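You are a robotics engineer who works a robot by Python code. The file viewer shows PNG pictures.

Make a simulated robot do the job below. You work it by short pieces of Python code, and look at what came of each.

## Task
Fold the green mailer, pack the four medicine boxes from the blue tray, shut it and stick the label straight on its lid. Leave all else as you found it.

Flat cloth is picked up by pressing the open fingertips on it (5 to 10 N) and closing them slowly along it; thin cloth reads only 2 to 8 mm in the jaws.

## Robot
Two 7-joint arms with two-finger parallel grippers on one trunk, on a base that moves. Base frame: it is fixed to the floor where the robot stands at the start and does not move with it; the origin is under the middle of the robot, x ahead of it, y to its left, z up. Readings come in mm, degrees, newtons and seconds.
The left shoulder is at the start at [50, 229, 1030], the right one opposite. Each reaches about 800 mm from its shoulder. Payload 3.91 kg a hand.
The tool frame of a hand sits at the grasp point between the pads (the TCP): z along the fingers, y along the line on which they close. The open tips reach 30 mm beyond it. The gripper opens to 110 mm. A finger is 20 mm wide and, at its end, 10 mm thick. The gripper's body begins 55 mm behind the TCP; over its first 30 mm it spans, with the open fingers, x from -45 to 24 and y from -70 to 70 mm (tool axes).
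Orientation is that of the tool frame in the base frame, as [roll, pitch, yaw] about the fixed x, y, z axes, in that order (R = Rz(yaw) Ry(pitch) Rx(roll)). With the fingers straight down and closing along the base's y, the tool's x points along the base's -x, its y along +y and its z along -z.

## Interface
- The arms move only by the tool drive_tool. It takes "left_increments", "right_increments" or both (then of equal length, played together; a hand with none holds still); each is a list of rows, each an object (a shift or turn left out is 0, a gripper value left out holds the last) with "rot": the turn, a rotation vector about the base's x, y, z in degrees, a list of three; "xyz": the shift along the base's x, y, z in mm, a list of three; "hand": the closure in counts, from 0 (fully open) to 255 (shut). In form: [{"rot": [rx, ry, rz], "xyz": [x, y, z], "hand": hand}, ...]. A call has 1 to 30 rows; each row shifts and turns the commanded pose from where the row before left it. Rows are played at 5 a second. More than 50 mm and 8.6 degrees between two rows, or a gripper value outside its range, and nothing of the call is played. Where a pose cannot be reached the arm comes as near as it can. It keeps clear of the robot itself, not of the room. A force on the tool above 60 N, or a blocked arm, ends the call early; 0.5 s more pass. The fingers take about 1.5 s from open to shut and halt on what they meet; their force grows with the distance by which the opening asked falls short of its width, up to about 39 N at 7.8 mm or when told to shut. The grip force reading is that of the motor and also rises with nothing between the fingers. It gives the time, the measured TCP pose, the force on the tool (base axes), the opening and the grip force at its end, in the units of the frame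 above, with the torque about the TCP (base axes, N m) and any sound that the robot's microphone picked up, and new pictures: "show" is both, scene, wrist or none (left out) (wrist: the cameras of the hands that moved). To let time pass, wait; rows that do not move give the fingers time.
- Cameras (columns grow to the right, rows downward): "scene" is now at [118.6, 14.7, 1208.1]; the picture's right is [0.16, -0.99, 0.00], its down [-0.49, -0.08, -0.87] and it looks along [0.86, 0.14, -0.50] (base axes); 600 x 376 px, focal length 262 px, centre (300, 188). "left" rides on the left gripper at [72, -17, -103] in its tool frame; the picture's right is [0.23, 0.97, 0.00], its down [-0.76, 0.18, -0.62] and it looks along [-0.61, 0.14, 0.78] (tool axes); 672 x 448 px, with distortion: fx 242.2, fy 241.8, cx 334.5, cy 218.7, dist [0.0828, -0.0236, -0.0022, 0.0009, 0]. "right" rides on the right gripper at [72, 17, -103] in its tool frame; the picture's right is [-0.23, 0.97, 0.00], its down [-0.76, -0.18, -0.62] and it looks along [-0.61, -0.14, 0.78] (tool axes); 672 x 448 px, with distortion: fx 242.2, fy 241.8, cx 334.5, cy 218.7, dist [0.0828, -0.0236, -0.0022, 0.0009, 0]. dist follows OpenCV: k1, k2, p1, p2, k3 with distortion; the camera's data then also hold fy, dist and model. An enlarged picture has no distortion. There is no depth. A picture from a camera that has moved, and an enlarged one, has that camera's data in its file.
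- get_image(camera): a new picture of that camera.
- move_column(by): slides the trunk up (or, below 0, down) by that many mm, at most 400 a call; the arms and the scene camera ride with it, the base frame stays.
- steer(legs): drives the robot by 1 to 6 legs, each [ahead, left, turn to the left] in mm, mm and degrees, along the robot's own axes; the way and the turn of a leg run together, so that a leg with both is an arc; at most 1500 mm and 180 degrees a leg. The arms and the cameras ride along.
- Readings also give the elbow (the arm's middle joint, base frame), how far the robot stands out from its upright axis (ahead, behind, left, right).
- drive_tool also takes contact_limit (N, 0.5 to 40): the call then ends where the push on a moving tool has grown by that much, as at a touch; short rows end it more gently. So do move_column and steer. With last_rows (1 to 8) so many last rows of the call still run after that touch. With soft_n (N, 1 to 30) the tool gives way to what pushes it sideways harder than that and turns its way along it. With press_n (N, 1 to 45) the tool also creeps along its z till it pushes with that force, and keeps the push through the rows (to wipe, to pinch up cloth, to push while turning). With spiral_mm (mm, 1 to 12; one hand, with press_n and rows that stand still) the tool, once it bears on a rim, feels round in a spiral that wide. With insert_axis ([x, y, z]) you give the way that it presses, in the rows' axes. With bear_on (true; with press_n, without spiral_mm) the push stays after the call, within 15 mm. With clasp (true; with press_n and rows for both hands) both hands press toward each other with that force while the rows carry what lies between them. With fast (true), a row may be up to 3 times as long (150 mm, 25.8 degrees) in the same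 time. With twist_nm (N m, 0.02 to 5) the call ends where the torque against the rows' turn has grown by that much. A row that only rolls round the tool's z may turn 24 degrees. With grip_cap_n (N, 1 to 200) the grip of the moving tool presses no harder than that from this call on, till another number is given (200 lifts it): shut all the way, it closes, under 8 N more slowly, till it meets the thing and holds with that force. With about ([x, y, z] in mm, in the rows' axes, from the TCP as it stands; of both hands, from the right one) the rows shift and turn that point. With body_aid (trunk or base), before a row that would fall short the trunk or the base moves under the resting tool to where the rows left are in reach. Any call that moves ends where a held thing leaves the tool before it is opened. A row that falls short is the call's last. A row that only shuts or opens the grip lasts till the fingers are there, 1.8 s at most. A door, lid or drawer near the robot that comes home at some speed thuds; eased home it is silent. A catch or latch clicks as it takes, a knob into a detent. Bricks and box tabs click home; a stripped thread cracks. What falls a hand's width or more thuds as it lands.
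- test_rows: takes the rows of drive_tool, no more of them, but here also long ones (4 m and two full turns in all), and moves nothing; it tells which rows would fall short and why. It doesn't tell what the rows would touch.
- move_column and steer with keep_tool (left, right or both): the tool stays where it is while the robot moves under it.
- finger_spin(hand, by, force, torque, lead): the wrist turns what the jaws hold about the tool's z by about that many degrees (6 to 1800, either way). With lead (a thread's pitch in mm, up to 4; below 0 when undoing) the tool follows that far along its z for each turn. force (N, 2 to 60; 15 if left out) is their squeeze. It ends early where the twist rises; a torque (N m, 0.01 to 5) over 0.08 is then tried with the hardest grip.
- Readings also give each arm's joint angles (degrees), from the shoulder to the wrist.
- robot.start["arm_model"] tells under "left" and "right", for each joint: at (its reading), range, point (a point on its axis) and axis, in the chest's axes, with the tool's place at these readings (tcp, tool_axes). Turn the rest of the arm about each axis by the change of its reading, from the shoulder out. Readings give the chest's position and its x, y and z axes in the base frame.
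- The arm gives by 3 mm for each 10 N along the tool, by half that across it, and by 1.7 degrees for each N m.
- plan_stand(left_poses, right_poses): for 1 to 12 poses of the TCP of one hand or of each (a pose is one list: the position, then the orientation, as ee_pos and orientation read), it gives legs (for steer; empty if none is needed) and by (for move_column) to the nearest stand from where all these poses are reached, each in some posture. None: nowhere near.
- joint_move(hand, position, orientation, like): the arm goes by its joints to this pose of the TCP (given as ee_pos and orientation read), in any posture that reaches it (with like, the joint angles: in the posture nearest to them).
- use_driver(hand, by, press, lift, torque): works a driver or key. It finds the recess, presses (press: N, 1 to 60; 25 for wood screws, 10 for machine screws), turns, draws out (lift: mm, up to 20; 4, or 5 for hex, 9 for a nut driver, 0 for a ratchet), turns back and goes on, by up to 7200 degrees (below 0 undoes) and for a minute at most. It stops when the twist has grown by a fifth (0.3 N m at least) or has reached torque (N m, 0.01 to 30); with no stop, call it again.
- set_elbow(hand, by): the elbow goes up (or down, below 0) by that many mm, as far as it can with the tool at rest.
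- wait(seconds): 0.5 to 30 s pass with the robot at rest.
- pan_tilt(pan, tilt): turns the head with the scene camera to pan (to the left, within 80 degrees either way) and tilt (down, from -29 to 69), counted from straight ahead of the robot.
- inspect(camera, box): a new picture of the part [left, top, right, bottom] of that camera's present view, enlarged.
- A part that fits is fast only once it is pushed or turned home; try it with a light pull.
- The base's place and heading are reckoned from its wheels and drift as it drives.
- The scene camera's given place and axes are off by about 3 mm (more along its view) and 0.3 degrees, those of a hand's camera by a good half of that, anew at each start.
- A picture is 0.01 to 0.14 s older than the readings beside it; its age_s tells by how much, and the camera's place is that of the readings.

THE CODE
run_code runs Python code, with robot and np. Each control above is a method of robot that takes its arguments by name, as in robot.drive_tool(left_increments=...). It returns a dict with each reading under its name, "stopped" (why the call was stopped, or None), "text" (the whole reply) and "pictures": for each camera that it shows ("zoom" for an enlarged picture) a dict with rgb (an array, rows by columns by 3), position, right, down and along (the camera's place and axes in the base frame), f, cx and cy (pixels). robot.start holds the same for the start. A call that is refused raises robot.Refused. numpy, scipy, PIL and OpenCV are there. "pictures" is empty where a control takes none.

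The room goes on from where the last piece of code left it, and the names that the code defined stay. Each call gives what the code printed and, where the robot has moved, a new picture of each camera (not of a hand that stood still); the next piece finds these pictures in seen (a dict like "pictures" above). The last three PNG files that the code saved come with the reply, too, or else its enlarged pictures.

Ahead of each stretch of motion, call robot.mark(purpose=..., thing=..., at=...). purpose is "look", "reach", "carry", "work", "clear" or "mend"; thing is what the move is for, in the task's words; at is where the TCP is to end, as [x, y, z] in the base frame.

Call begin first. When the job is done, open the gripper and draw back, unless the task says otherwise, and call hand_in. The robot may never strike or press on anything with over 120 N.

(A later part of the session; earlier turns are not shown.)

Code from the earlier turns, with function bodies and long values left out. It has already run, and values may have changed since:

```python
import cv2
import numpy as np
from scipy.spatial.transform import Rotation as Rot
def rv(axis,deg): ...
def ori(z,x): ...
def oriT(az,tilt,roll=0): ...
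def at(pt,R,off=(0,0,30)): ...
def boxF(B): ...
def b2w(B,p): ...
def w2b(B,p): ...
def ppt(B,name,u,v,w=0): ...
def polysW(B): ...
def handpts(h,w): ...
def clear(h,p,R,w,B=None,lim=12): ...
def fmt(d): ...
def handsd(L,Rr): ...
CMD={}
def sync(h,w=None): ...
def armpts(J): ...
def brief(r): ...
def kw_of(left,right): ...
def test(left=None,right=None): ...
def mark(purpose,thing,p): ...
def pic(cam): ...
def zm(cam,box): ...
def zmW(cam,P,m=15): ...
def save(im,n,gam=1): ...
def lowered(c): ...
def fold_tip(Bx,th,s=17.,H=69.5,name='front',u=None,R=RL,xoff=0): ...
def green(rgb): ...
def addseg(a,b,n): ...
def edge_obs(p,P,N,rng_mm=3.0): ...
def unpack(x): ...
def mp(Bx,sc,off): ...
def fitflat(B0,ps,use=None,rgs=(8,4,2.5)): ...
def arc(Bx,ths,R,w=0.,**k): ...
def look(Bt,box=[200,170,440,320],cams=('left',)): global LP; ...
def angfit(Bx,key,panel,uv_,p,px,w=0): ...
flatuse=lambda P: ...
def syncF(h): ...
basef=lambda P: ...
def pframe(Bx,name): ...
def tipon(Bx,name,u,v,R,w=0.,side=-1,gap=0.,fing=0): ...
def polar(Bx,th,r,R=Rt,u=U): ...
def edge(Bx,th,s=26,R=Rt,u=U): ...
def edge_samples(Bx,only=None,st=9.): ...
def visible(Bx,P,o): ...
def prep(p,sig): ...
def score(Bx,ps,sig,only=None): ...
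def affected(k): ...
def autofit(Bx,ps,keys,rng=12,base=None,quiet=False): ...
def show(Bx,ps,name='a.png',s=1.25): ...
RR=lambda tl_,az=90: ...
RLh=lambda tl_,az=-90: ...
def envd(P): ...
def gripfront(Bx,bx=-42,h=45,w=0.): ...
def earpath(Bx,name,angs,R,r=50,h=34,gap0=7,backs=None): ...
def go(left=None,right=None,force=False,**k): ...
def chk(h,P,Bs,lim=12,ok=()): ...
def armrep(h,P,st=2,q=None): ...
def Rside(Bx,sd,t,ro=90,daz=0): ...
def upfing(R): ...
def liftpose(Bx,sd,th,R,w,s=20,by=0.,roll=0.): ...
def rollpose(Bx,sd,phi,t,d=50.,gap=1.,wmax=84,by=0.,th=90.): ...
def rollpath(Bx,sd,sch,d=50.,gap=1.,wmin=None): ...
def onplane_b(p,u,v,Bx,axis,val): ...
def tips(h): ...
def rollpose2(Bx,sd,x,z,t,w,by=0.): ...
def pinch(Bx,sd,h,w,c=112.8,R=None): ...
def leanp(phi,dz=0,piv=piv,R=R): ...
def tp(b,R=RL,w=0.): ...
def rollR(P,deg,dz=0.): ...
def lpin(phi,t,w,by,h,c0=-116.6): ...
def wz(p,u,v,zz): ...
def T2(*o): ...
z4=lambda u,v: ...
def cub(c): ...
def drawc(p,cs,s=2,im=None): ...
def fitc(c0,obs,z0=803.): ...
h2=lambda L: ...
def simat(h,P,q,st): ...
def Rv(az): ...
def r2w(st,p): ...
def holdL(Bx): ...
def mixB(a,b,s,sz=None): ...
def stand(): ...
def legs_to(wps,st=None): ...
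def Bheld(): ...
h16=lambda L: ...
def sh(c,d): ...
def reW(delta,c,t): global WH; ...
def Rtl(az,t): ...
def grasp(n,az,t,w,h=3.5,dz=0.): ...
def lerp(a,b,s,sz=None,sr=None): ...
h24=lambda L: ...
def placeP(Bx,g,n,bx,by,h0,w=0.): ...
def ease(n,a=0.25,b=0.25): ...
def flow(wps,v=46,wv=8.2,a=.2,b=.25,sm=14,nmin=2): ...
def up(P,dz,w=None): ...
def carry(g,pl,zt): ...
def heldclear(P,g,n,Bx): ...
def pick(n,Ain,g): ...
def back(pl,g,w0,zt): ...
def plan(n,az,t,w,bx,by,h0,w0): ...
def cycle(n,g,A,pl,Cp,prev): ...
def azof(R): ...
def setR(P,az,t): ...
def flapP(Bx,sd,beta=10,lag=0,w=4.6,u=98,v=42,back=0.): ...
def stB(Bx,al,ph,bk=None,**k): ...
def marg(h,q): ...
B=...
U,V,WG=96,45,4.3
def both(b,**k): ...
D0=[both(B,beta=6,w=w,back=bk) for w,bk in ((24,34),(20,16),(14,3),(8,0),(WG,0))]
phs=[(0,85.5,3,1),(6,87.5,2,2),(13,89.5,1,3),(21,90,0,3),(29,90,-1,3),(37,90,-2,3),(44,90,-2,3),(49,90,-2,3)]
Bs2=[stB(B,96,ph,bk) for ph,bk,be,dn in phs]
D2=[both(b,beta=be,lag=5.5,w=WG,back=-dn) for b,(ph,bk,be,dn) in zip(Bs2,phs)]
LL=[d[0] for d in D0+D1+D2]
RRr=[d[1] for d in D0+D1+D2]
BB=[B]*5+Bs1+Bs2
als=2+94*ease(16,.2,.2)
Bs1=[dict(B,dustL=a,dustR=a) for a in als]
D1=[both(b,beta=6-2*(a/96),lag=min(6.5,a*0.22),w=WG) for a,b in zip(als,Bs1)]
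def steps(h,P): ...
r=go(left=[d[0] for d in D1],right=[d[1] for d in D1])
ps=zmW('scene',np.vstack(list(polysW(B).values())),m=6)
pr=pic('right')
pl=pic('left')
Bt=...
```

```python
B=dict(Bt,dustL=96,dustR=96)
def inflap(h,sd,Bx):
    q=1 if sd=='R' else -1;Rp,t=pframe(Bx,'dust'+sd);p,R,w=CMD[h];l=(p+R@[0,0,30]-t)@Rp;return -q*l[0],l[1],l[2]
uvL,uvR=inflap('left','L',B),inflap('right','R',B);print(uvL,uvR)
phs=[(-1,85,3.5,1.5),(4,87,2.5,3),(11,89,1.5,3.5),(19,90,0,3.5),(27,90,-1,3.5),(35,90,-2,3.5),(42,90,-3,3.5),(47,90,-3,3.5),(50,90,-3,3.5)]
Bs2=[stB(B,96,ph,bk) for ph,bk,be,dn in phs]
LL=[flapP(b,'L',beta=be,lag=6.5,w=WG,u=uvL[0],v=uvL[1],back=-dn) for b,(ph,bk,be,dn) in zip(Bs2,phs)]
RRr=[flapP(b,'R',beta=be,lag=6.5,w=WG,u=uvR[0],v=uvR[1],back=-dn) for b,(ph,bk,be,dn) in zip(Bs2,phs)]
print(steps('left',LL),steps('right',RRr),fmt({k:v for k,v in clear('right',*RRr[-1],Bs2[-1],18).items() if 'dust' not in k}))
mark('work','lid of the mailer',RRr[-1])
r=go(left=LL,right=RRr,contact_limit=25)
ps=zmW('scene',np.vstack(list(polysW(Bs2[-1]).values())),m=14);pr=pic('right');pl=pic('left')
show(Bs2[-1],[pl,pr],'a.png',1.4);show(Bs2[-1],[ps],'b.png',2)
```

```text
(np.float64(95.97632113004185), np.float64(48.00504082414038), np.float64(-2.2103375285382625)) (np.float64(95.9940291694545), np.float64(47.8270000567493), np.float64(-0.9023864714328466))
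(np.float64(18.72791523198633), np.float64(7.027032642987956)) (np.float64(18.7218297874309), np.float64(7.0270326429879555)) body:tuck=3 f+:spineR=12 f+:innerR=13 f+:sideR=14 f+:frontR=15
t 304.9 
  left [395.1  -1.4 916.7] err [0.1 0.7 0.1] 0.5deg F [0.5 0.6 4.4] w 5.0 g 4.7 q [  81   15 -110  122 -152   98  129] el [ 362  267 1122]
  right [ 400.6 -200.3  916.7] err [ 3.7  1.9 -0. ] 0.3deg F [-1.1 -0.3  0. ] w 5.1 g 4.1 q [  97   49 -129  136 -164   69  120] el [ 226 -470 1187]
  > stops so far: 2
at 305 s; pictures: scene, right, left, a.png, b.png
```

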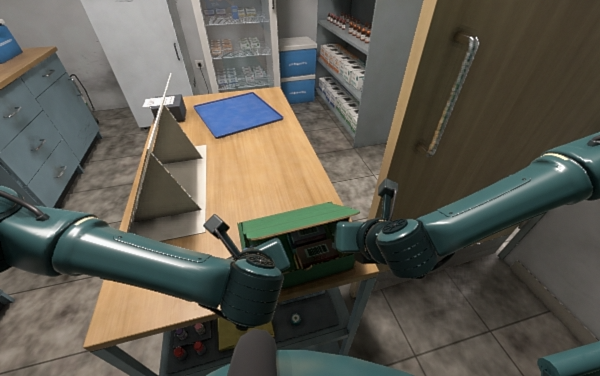

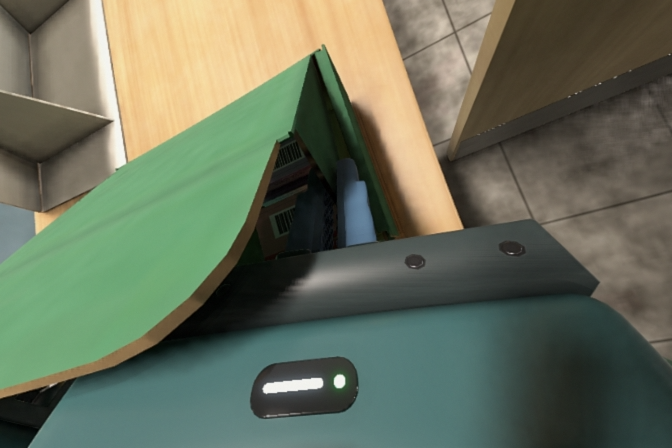

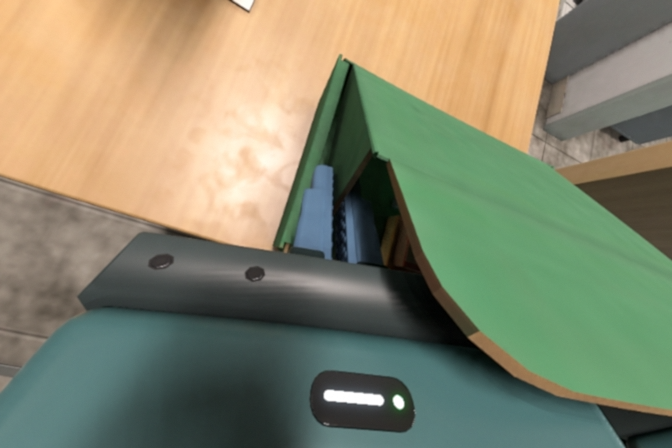

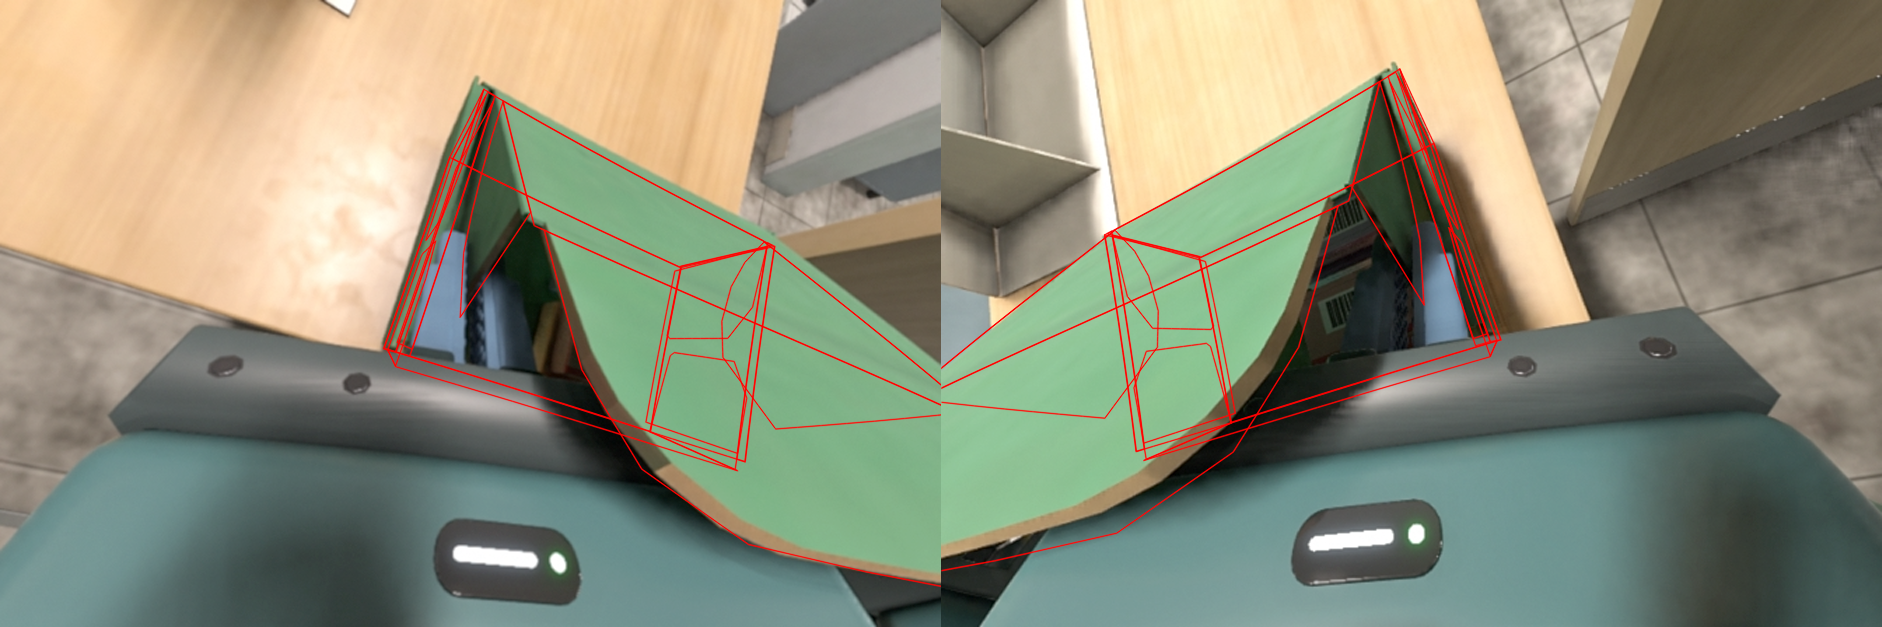

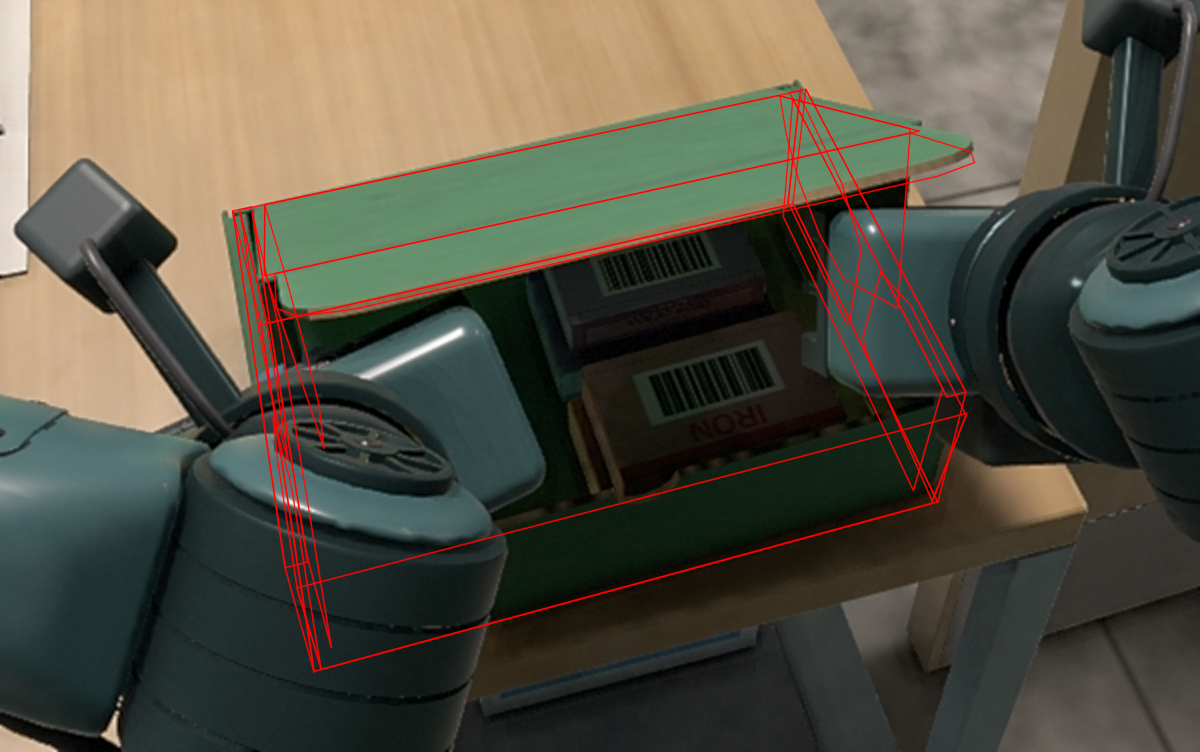

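```python
Bt=autofit(dict(Bs2[-1]),[ps,pr,pl],['x','y','yaw','lid','tuck','back','front'],rng=3,base=['base','front','back','sideR','spineR','sideL','lid'])
B=Bt;bxv,byv=boxF(B)[0][:,0],boxF(B)[0][:,1]
def Rv2(Bx,t,s=0.):
    """jaws along the box's depth, camera to the left, wrist pitched t toward the robot and leaning s to the right"""
    Rb=boxF(Bx)[0];return rv(Rb[:,0],t)@rv(Rb[:,1],s)@ori([0,0,-1],-Rb[:,0])
print(Rv2(B,20,10)[:,2],Rv2(B,0)[:,1])
def stopP(Bx,bx=-99.,by=-60.,az=-60,tl=64,dz=0.):
    R=oriT(Bx['yaw']-270+az,tl);p=at(b2w(Bx,[bx,by,72]),R,(-10,0,30))
    F=handpts('left',0);Q=w2b(Bx,np.vstack([F['f+'],F['f-']])@R.T+p);m=(Q[:,0]<-107)&(Q[:,0]>-117.5)
    return (p+[0,0,72-Q[m,2].min()+dz],R,0.)
for bx,by,az in ((-99,-60,-60),(-100,-60,-60),(-100,-57,-60),(-100,-58,-75)):
    sp=stopP(B,bx,by,az);s=''
    for ph in (42,46,48,50,52):
        c=clear('left',*sp,stB(B,90,ph,90,tuck=106),30);s+=' %d:%.0f/%.0f'%(ph,min(c.get('f+:dustL',30),c.get('f-:dustL',30)),min(c.get('f+:tuck',30),c.get('f-:tuck',30)))
    print(bx,by,az,s,'|',fmt({k:v for k,v in c.items() if v<12}))
l0=sync('left',WG);r0=sync('right',WG)
def outflap(P,sd,du,dv,w,dl=0.):
    q=1 if sd=='R' else -1;Rp,t=pframe(B,'dust'+sd);return (P[0]-q*Rp[:,0]*du+Rp[:,1]*dv+q*bxv*dl,P[1],w)
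for d in ((16,3),(34,7)): test(left=[outflap(l0,'L',*d,14)],right=[outflap(r0,'R',*d,14)])
```

```text
{'x': 446.5, 'y': -99.8, 'z': 802.5, 'yaw': 272.2, 'front': 85.8, 'back': 88.5, 'frontR': 90, 'frontL': 90, 'lid': 51.4, 'backR': 90, 'backL': 90, 'tuck': 1.6, 'sideR': 90, 'rollR': 180, 'sideL': 90, 'dustL': 96, 'rollL': 180, 'dustR': 96}
[ 0.3  0.2 -0.9] [1. 0. 0.]
-99 -60 -60  42:16/30 46:9/27 48:5/22 50:1/18 52:-0/13 | f-:spineL=-1 f-:dustL=-0 f-:innerL=0 f+:spineL=2 f+:innerL=2 f-:sideL=4 f-:frontL=5 f+:sideL=6 f+:dustL=7 f+:front=8 f+:frontL=8
-100 -60 -60  42:15/30 46:8/26 48:4/21 50:0/17 52:-1/12 | f-:dustL=-1 f-:innerL=0 f-:spineL=0 f+:spineL=2 f+:innerL=3 f-:sideL=4 f-:frontL=6 f+:dustL=7 f+:sideL=7 f+:frontL=8 f+:front=9
-100 -57 -60  42:13/30 46:6/25 48:2/21 50:-1/16 52:-1/12 | f-:dustL=-1 f-:innerL=0 f-:spineL=0 f+:spineL=2 f+:innerL=3 f+:dustL=4 f-:sideL=4 f-:frontL=6 f+:sideL=7 f+:frontL=8 f+:front=11 f+:tuck=12
-100 -58 -75  42:13/30 46:6/27 48:3/23 50:-1/18 52:-1/14 | f-:dustL=-1 f-:spineL=-0 f-:innerL=0 f+:spineL=0 f+:innerL=1 f-:sideL=4 f+:dustL=4 f+:sideL=5 f-:frontL=5 f+:frontL=6 f+:front=11
every row is in reach
every row is in reach
at 305 s; pictures: scene
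```

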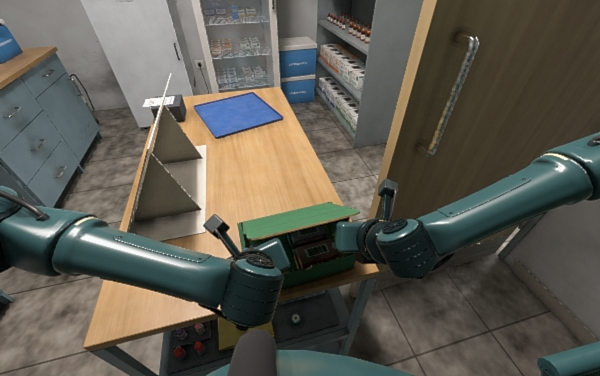

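```python
sp=stopP(B,-100,-61,-60);spre=(sp[0]-sp[1][:,2]*26+[0,0,8],sp[1],0.)
B45=stB(B,90,44,88.5,tuck=1.5)
tpre=tipon(B45,'tuck',15,48,Rv2(B,6,8),w=62,fing=-1,gap=16)
L1=[outflap(l0,'L',0,0,13),outflap(l0,'L',16,3,14),outflap(l0,'L',34,8,14)]
R1=[outflap(r0,'R',0,0,13),outflap(r0,'R',16,3,14),outflap(r0,'R',34,8,14)]
lm=lerp(L1[-1],spre,0.35,sr=0.22);lm=(lm[0]-bxv*22-byv*8,lm[1],8.)
L2=flow([L1[-1],lm,spre],a=0,b=.25)
rm1=outflap(r0,'R',36,8,20,dl=52);rm1=(rm1[0],lerp(rm1,tpre,0.12)[1],20.)
rm2=lerp(rm1,tpre,0.5,sr=0.55);rm2=(b2w(B,[168,-95,205]),rm2[1],45.)
rm3=(b2w(B,[112,-78,252]),lerp(rm1,tpre,0.85)[1],62.)
R2=flow([R1[-1],rm1,rm2,rm3,tpre],a=0,b=.25)
Lp=L1+L2;Rp=R1+R2;print(len(Lp),len(Rp),w2b(B,tpre[0]))
for nm,Bx in (('49',dict(B,dustL=92,dustR=92)),('44',B45),('38',stB(B,90,38,88.5))):
    print(nm)
    for h,P in (('left',Lp),('right',Rp)):
        for i,p_ in enumerate(P):
            c={k:v for k,v in clear(h,*p_,Bx,9).items() if i>2}
            if c: print('  ',h,i,fmt(c))
armrep('left',Lp,3);armrep('right',Rp,3);print([round(handsd(Lp[min(i,len(Lp)-1)],b)) for i,b in enumerate(Rp)]);test(left=Lp,right=Rp)
```

```text
13 19 [ 19.2  -9.1 257.4]
49
44
   left 3 f+:dustL=8
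   right 15 f-:tuck=3
   right 16 f-:tuck=1
38
   right 14 f+:tuck=9
   right 16 f-:tuck=3
   right 17 f-:tuck=-1
   right 18 f-:tuck=-1
0 [  82   15 -110  122 -151   97  130] [ 360.  269. 1127.]  
3 [  87   16 -117  133 -154   98  134] [ 362.  276. 1151.]  
6 [ 113    0 -147  140 -164   79  159] [ 346.  200. 1282.]  ERR
7 [ 111    6 -147  141 -164   77  151] [ 352.  232. 1269.]  ERR
8 [ -24  -20  -11  139 -164   70  -36] [-50. 122. 902.] pelvis=-68 ERR
9 [ -21  -17   -8  138 -156   73  -41] [-37. 141. 892.] pelvis=-49 
12 [ -15  -10   -3  133 -139   78  -51] [ -8. 178. 875.] pelvis=-12 
0 [  97   49 -129  135 -164   68  120] [ 226. -468. 1187.]  
3 [ 105   62 -136  142 -164   61  107] [ 166. -506. 1202.] chandle=23 
6 [ 117   76 -137  140 -136   47   57] [  91. -532. 1202.] chandle=-8 
9 [ 125   79 -132  136 -104   52   13] [  75. -535. 1207.] chandle=-15 
12 [ 130   67 -127  130  -84   60  -12] [ 119. -516. 1251.] chandle=10 
15 [ 127   44 -121  116  -70   63  -27] [ 208. -445. 1307.]  
18 [ 122   31 -117  104  -66   65  -33] [ 254. -389. 1314.]  
[56, 55, 54, 120, 173, 188, 200, 214, 231, 245, 249, 243, 236, 230, 217, 194, 178, 169, 165]
left hand would fall short: row 7, 8, 9, 10, 11, 12 (row 7: joint 3, 5 at its end (1 is at the shoulder); short by 3.0 mm and 6.0 degrees; another posture of the arm reaches the last pose; with body_aid the robot looks for a place from which the rows are in reach)
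right hand would fall short: row 3 (row 3: joint 5 at its end (1 is at the shoulder); short by 10.0 mm and 0.0 degrees; another posture of the arm reaches the last pose; with body_aid the robot looks for a place from which the rows are in reach)
at 305 s; pictures: scene
```

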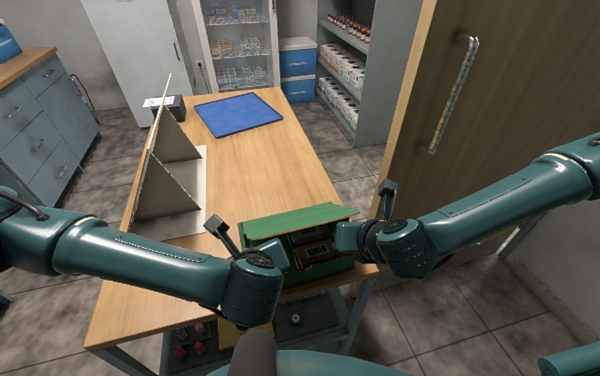

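```python
def Rb3(t,s,az,Bx=None):
    Rb=boxF(B if Bx is None else Bx)[0];return rv(Rb[:,0],t)@rv(Rb[:,1],s)@Rv((B if Bx is None else Bx)['yaw']-270+az)
def tp3(b,t,s,az,w): R=Rb3(t,s,az);return (at(b2w(B,b),R),R,w)
def swing(P,dphi):
    H=ppt(B,'lid',0,0);Q=rv(bxv,dphi);return (H+Q@(P[0]-H),Q@P[1],P[2])
def ex(P,sd): return [swing(outflap(P,sd,du,dv,w),dp) for du,dv,w,dp in ((3,0,WG,-2.5),(10,1,13,-4.5),(22,4,14,-5.5),(34,8,14,-6))]
L1=ex(l0,'L');R1=ex(r0,'R');print(w2b(B,L1[-1][0]+L1[-1][1]@[0,0,30]),w2b(B,R1[-1][0]+R1[-1][1]@[0,0,30]))
sp=stopP(B,-100.5,-60,-75);spre=(sp[0]-sp[1][:,2]*24+[0,0,8],sp[1],0.)
tpre=tipon(stB(B,90,41,88.5,tuck=1.5),'tuck',15,50,Rv2(B,6,8),w=62,fing=-1,gap=14)
L2=flow([L1[-1],tp3([-124,-56,120],33,-20,-6,8),tp3([-130,-60,108],24,-40,-36,0),spre],a=0,b=.25)
R2=flow([R1[-1],tp3([126,-56,124],32,20,8,20),tp3([150,-62,170],16,22,42,40),tp3([138,-58,238],8,14,72,62),tp3([70,-30,254],6,9,88,62),tpre],a=0,b=.25)
Lp=L1+L2;Rp=R1+R2;print(len(Lp),len(Rp),w2b(B,tpre[0]))
for nm,Bx in (('46',stB(B,90,46,88.5)),('43',stB(B,90,43,88.5)),('38',stB(B,90,38,88.5))):
    print(nm)
    for h,P in (('left',Lp),('right',Rp)):
        for i,p_ in enumerate(P):
            c={k:v for k,v in clear(h,*p_,Bx,8).items() if i>2}
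            if c: print('  ',h,i,fmt(c))
armrep('left',Lp,3);armrep('right',Rp,2);test(left=Lp,right=Rp)
```

```text
[-98.6 -52.  123.3] [ 98.  -54.3 123.4]
17 21 [ 19.2  -3.7 263.5]
46
   left 3 f-:dustL=6
   left 4 f+:dustL=6
   left 5 f+:dustL=7
   right 3 body:tuck=7
43
   left 3 f-:dustL=6
   left 4 f+:dustL=6
   left 5 f+:dustL=7
38
   left 3 f-:dustL=5
   left 4 f+:dustL=5
   left 5 f+:dustL=6
   right 3 f+:dustR=7
   right 5 f-:dustR=7
   right 18 f-:tuck=3
   right 19 f-:tuck=2
   right 20 f-:tuck=3
0 [  81   16 -107  123 -148   97  127] [ 358.  276. 1123.]  
3 [  83   15 -103  127 -141  101  128] [ 361.  272. 1136.]  
6 [  84   36 -103  136 -144   75  105] [ 326.  377. 1142.]  
9 [  86   49 -109  135 -146   48   80] [ 286.  434. 1152.]  
12 [  83   55 -114  131 -151   24   59] [ 260.  459. 1145.]  
15 [  71   58 -107  125 -153    9   38] [ 240.  470. 1112.]  
16 [  71   58 -107  124 -152    7   35] [ 239.  470. 1110.]  
0 [ 101   49 -130  135 -158   67  119] [ 227. -466. 1203.]  
2 [ 105   50 -129  139 -150   67  116] [ 219. -470. 1217.]  
4 [ 108   58 -131  140 -147   58  103] [ 181. -496. 1218.] chandle=28 
6 [ 113   69 -134  135 -131   40   70] [ 127. -522. 1211.] chandle=8 
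8 [ 118   73 -134  130 -101   39   30] [ 107. -528. 1213.] chandle=-1 
10 [ 122   72 -131  125  -83   48    2] [ 107. -526. 1222.] chandle=0 
12 [ 126   68 -128  121  -74   57  -14] [ 121. -518. 1241.] chandle=9 
14 [ 129   62 -125  118  -68   66  -26] [ 140. -504. 1268.] chandle=21 
16 [ 129   49 -121  113  -65   69  -34] [ 188. -462. 1303.]  
18 [ 125   36 -118  106  -64   67  -35] [ 235. -411. 1317.]  
20 [ 123   30 -117  102  -65   66  -34] [ 255. -386. 1317.]  
every row is in reach
at 305 s; pictures: scene
```

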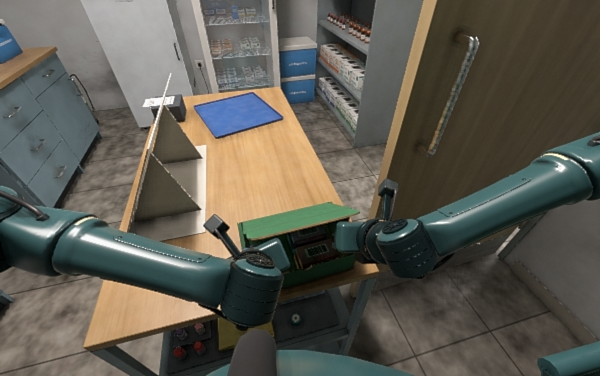

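```python
mark('clear','dust flaps of the lid',R1[-1])
r=go(left=L1,right=R1)
ps=zmW('scene',np.vstack(list(polysW(B).values())),m=14);pr=pic('right');pl=pic('left')
best=max((score(stB(B,90,ph,bk),[ps,pl,pr],2.0,['lid','tuck','back']),ph,bk) for ph in np.arange(30,52,1.5) for bk in (85,88,90));print(best)
Bt=autofit(stB(B,90,best[1],best[2]),[ps,pr,pl],['x','y','yaw','lid','tuck','back','front'],rng=3,base=['base','front','back','sideR','spineR','sideL','spineL','lid'])
show(Bt,[pl,pr],'a.png',1.4);show(Bt,[ps],'b.png',2)
```

```text
t 306.1 
  left [372.1  -2.2 950. ] err [1.1 0.9 1.6] 0.2deg F [0.5 0.1 0.6] w 13.7 g 0.0 q [  88   15 -105  127 -138   99  131] el [ 364  270 1152]
  right [ 372.3 -201.7  948.3] err [-4.2 -1.4 -0.4] 0.8deg F [ 0.3 -0.1  0.2] w 13.4 g 0.0 q [ 102   54 -124  142 -149   71  113] el [ 208 -481 1202]
  > stops so far: 2
(np.float64(28.55546790330809), np.float64(31.5), 90)
{'x': 449.0, 'y': -101.4, 'z': 802.5, 'yaw': 272.4, 'front': 87.7, 'back': 91.1, 'frontR': 90, 'frontL': 90, 'lid': 30.9, 'backR': 90, 'backL': 90, 'tuck': -1.2, 'sideR': 90, 'rollR': 180, 'sideL': 90, 'dustL': 90, 'rollL': 180, 'dustR': 90}
at 306 s; pictures: scene, right, left, a.png, b.png
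```

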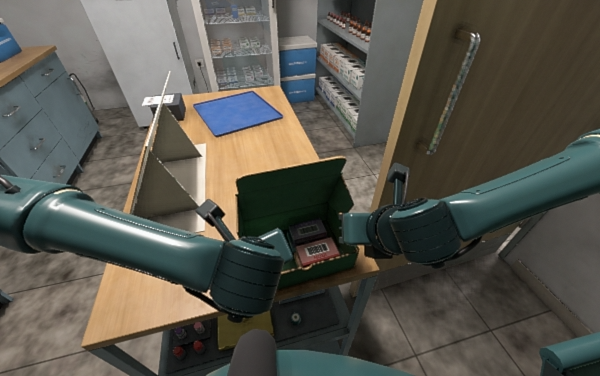

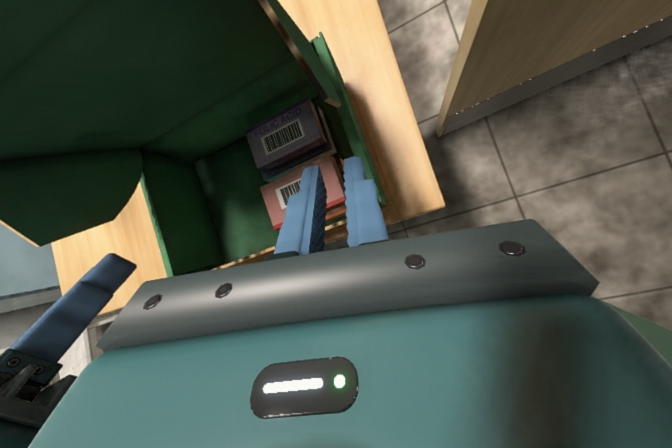

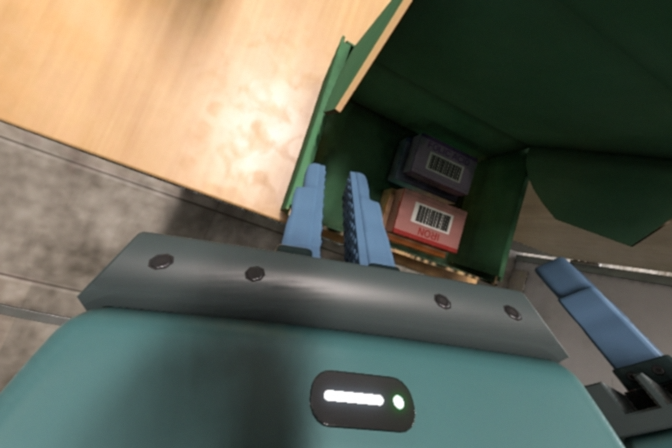

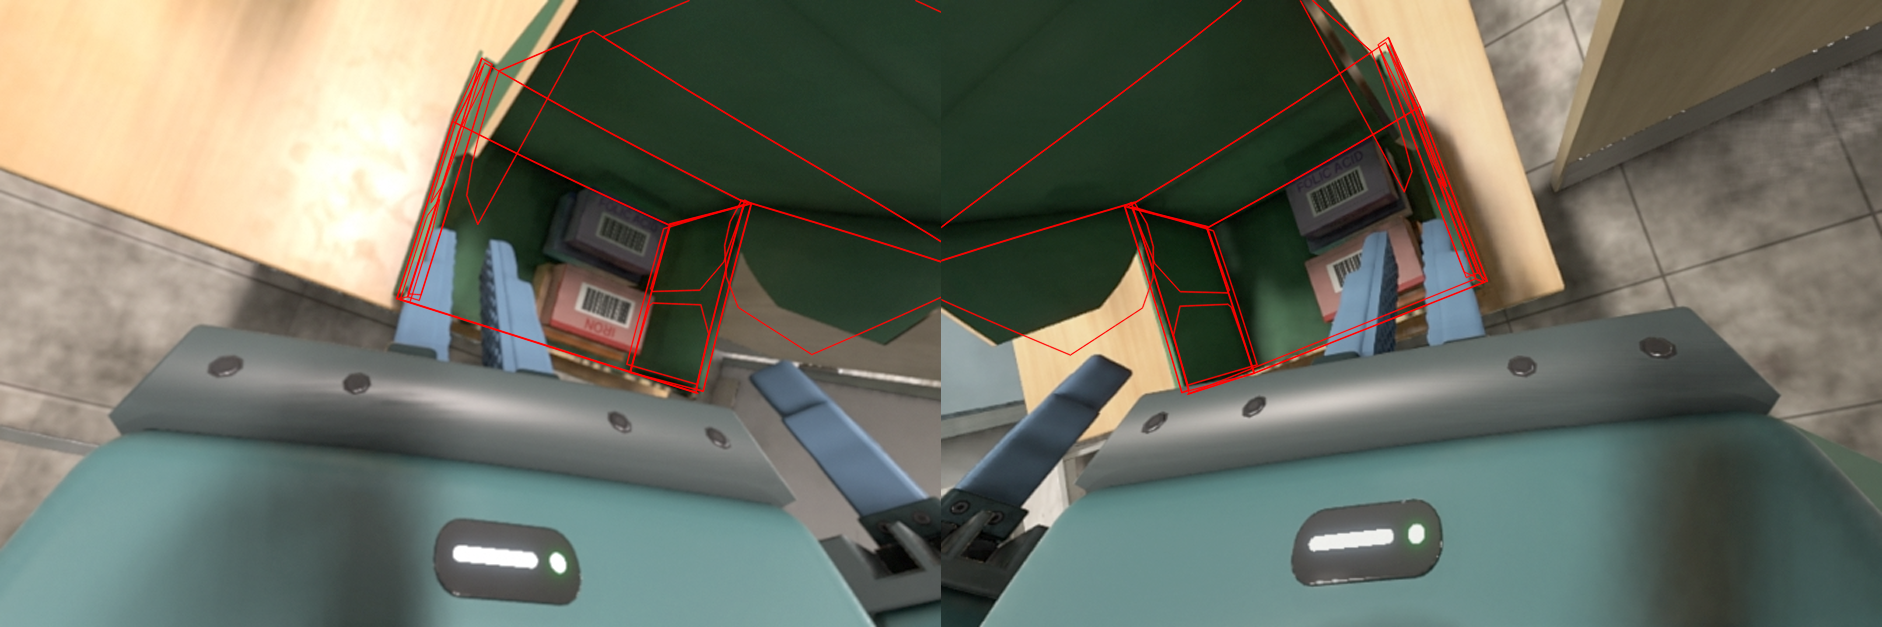

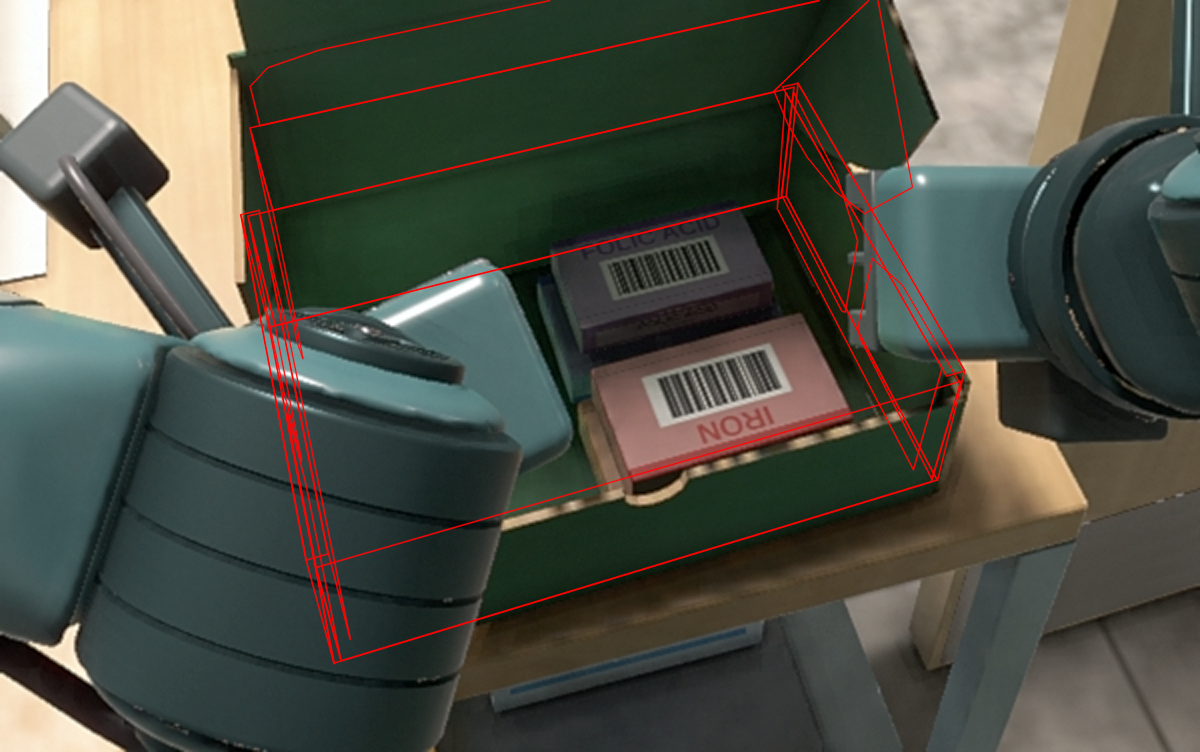

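```python
ps=zm('scene',[215,140,385,300])
B0=dict(Bt,x=446.,y=-101.,yaw=272.,front=85.)
B0=autofit(B0,[ps,pr,pl],['x','y','yaw','front'],rng=3,base=['base','front','sideR','spineR','innerR','sideL','spineL','innerL'])
best=max((score(stB(B0,al,ph,bk),[ps,pl,pr],2.0,['lid','tuck','back','dustL','dustR']),ph,bk,al) for ph in np.arange(12,28,1.5) for bk in (85,88) for al in (65,72,79,86));print(best)
Bt=autofit(stB(B0,best[3],best[1],best[2]),[ps,pr,pl],['lid','tuck','back','dustL','dustR'],rng=5)
show(Bt,[pl,pr],'a.png',1.4);show(Bt,[ps],'b.png',1.7)
zl=zm('left',[300,10,420,130]);zr=zm('right',[260,0,380,120]);save(np.hstack([cv2.resize(zl['rgb'],None,fx=1.4,fy=1.4),cv2.resize(zr['rgb'],None,fx=1.4,fy=1.4)]),'c.png',0.55)
```

```text
{'x': 448.6, 'y': -101.3, 'z': 802.5, 'yaw': 272.5, 'front': 88.1, 'back': 91.1, 'frontR': 90, 'frontL': 90, 'lid': 30.9, 'backR': 90, 'backL': 90, 'tuck': -1.2, 'sideR': 90, 'rollR': 180, 'sideL': 90, 'dustL': 90, 'rollL': 180, 'dustR': 90}
(np.float64(88.66151243250232), np.float64(24.0), 88, 79)
{'x': 448.6, 'y': -101.3, 'z': 802.5, 'yaw': 272.5, 'front': 88.1, 'back': 88.0, 'frontR': 90, 'frontL': 90, 'lid': 26.8, 'backR': 90, 'backL': 90, 'tuck': -1.9, 'sideR': 90, 'rollR': 180, 'sideL': 90, 'dustL': 79.8, 'rollL': 180, 'dustR': 77.0}
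at 306 s; pictures: a.png, b.png, c.png
```

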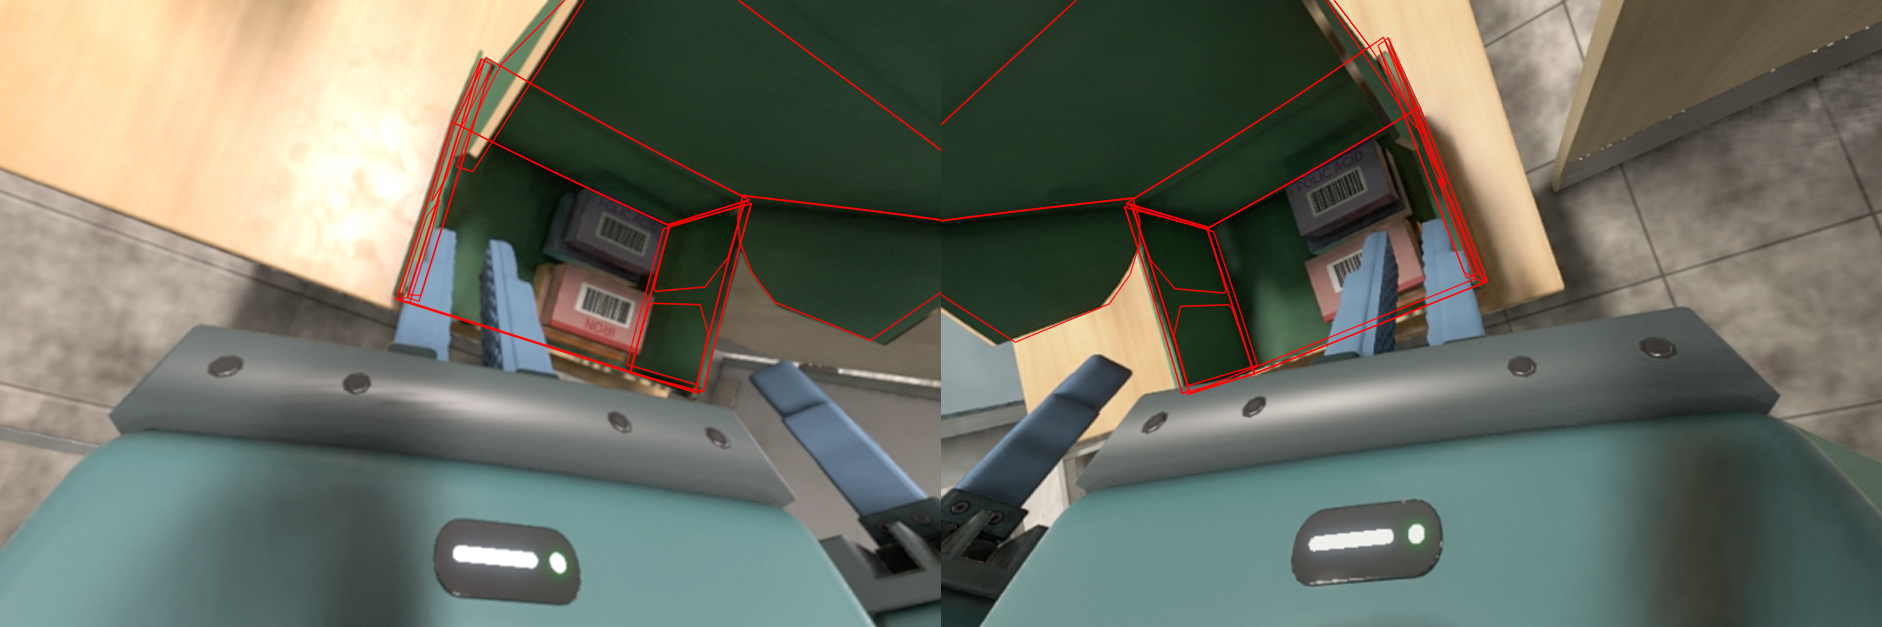

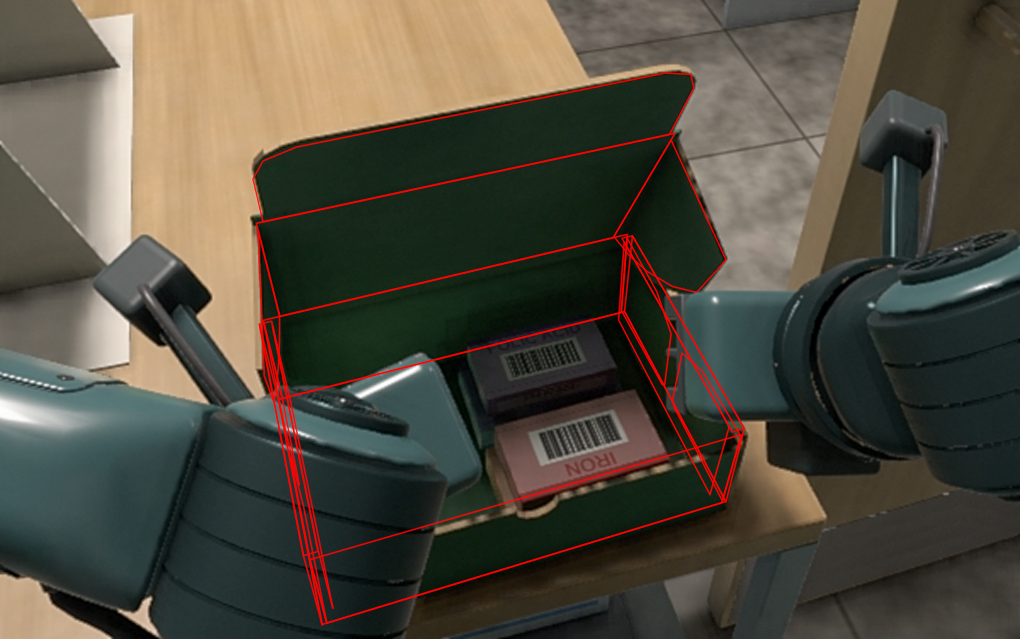

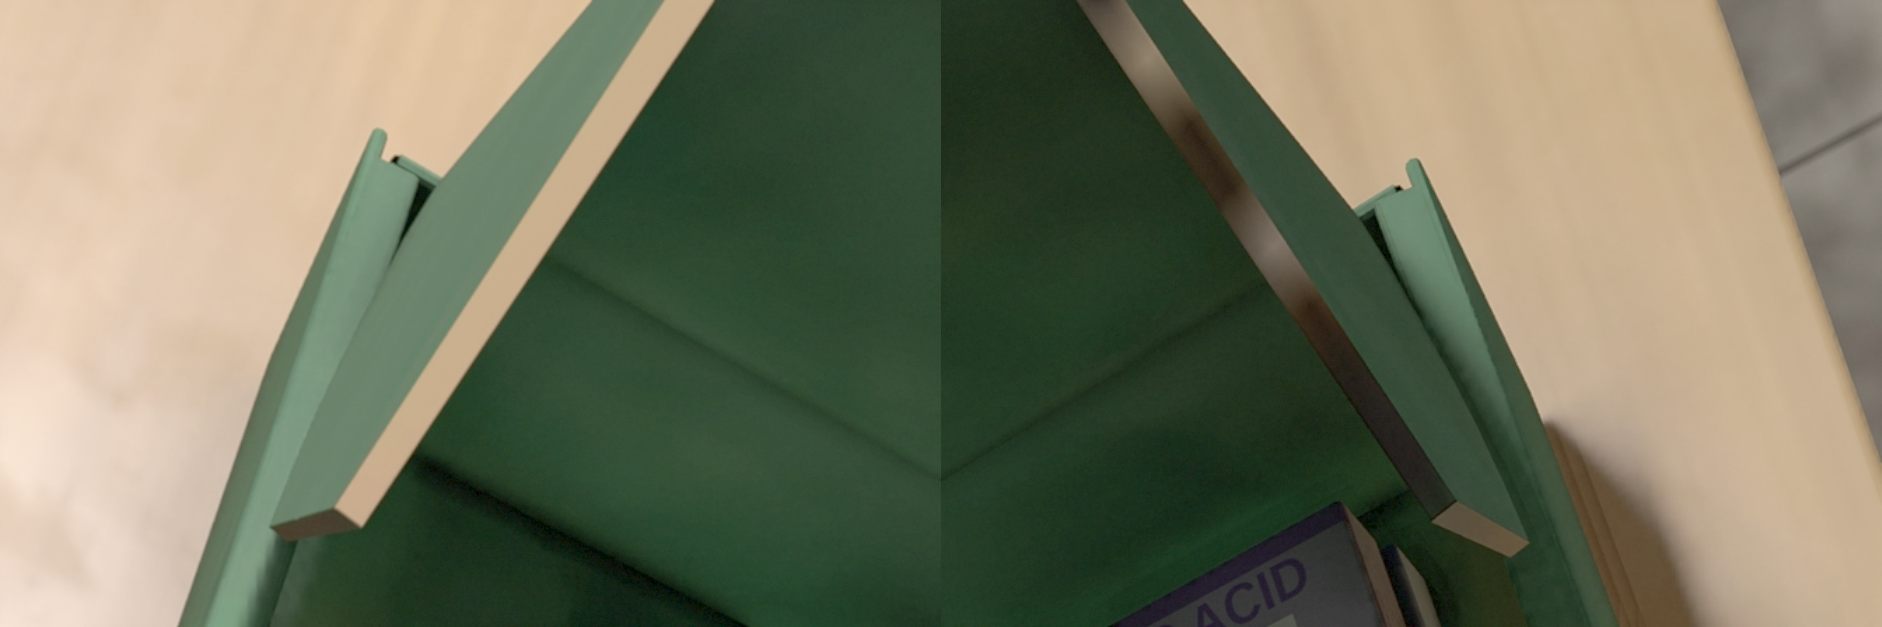

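```python
B=dict(Bt,x=447.3,front=86.);bxv,byv=boxF(B)[0][:,0],boxF(B)[0][:,1]
sync('left',14);sync('right',14)
sp=stopP(B,-100.5,-61,-76,58);spre=(sp[0]+[0,0,14]-bxv*4,sp[1],0.)
s=''
for ph in (44,46,48,50,52):
    c=clear('left',*sp,stB(B,90,ph,90,tuck=106),30);s+=' %d:%.0f/%.0f'%(ph,min(c.get('f+:dustL',30),c.get('f-:dustL',30)),min(c.get('f+:tuck',30),c.get('f-:tuck',30)))
print(s,fmt({k:v for k,v in c.items() if k[0]!='f'}))
tpre=tipon(B,'tuck',15,46,Rv2(B,-2,8),w=62,fing=-1,gap=10);print(w2b(B,tpre[0]+tpre[1]@[0,0,30]))
L2=flow([CMD['left'],tp3([-108,-54,118],32,-20,-8,8),tp3([-112,-58,108],20,-38,-40,0),spre],a=.1,b=.2)
R2=flow([CMD['right'],tp3([128,-52,132],28,10,4,20),tp3([172,-26,176],10,8,32,40),tp3([165,14,236],0,6,62,62),tp3([120,46,256],-2,8,84,62),tp3([60,46,252],-2,8,90,62),tpre],a=.1,b=.2)
print(len(L2),len(R2))
chk('left',L2,B,lim=12);print();chk('right',R2,B,lim=14)
armrep('left',L2,3);armrep('right',R2,2);test(left=L2,right=R2)
```

```text
44:11/30 46:8/26 48:4/22 50:0/18 52:-1/13 
[ 15.   50.3 249. ]
13 18
11 [376.  20. 911.] f-:spineL=11 f+:spineL=12 f-:innerL=12
12 [376.  20. 910.] f-:spineL=10 f+:spineL=10 f-:innerL=11 f+:innerL=11

4 [ 399. -250.  976.] f-:dustR=13
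13 [ 496. -226. 1086.] f-:tuck=12
14 [ 498. -185. 1086.] f-:tuck=7
15 [ 498. -152. 1083.] f-:tuck=8
16 [ 499. -130. 1082.] f-:tuck=9
17 [ 499. -118. 1081.] f-:tuck=10
0 [  88   18 -105  129 -139   96  127] [ 362.  282. 1152.]  
3 [  90   34 -107  134 -141   70  104] [ 335.  364. 1161.]  
6 [  93   44 -114  132 -139   44   78] [ 306.  412. 1172.]  
9 [  90   49 -119  129 -147   24   58] [ 289.  433. 1161.]  
12 [  82   51 -116  124 -151   12   42] [ 276.  444. 1133.]  
0 [ 104   56 -125  142 -147   67  108] [ 196. -489. 1204.] chandle=33 
2 [ 114   63 -129  136 -127   53   78] [ 155. -509. 1219.] chandle=20 
4 [ 120   64 -129  127 -100   52   43] [ 147. -510. 1234.] chandle=18 
6 [ 123   60 -127  116  -81   61   16] [ 160. -499. 1251.] chandle=24 
8 [ 123   54 -125  105  -71   69   -5] [ 183. -480. 1268.] chandle=33 
10 [ 122   47 -121   94  -64   78  -25] [ 210. -456. 1281.]  
12 [ 120   40 -117   86  -60   82  -41] [ 237. -429. 1285.]  
14 [ 117   31 -113   81  -59   83  -50] [ 266. -392. 1287.]  
16 [ 116   24 -112   79  -58   81  -48] [ 284. -358. 1289.]  
17 [ 116   23 -111   79  -58   81  -47] [ 288. -350. 1289.]  
every row is in reach
at 306 s; pictures: scene
```

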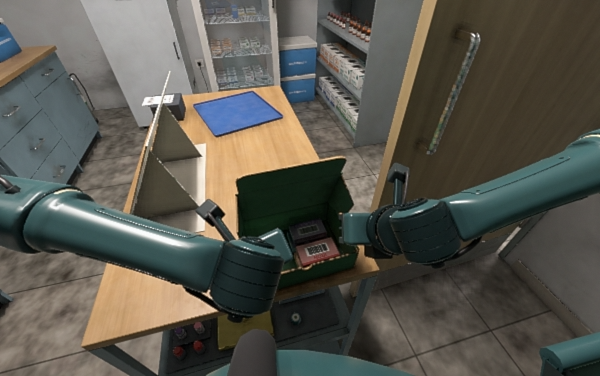

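```python
tpre=tipon(B,'tuck',15,46,Rv2(B,-2,8),w=62,fing=-1,gap=12)
R2=flow([CMD['right'],tp3([128,-54,132],28,10,4,20),tp3([176,-28,176],10,8,32,40),tp3([168,16,238],0,6,62,62),tp3([124,52,260],-2,8,84,62),tp3([60,52,256],-2,8,90,62),tpre],a=.1,b=.2)
L3=L2+[(sp[0]+[0,0,7],sp[1],0.),(sp[0]+[0,0,1.5],sp[1],0.),(sp[0]+[0,0,-2.5],sp[1],0.)]
mark('reach','tuck flap of the lid',tpre)
r=go(left=L3,right=R2)
ps=zm('scene',[215,140,385,300]);pr=pic('right');pl=pic('left')
Bt=autofit(B,[ps,pr,pl],['x','y','yaw','front','lid','tuck','back','dustL','dustR'],rng=3,base=['base','front','sideR','spineR','innerR','sideL','spineL','innerL'])
show(Bt,[pl,pr],'a.png',1.4);show(Bt,[ps],'b.png',1.7)
```

```text
t 310.3 
  left [375.8  13.9 892.4] err [-0.6 -1.9 -0.7] 0.3deg F [ 0.1  1.1 -1. ] w 0.0 g 30.3 q [  75   51 -110  122 -147   14   34] el [ 272  439 1108]
  right [ 502.5 -117.5 1083.4] err [1.3 0.6 1.4] 0.4deg F [-0.9 -0.2  0.5] w 62.2 g 0.1 q [ 113   23 -107   77  -61   84  -45] el [ 293 -350 1275]
  > stops so far: 2
{'x': 446.4, 'y': -100.7, 'z': 802.5, 'yaw': 272.4, 'front': 89.2, 'back': 89.4, 'frontR': 90, 'frontL': 90, 'lid': 24.8, 'backR': 90, 'backL': 90, 'tuck': -2.8, 'sideR': 90, 'rollR': 180, 'sideL': 90, 'dustL': 83.9, 'rollL': 180, 'dustR': 79.5}
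at 310 s; pictures: scene, right, left, a.png, b.png
```

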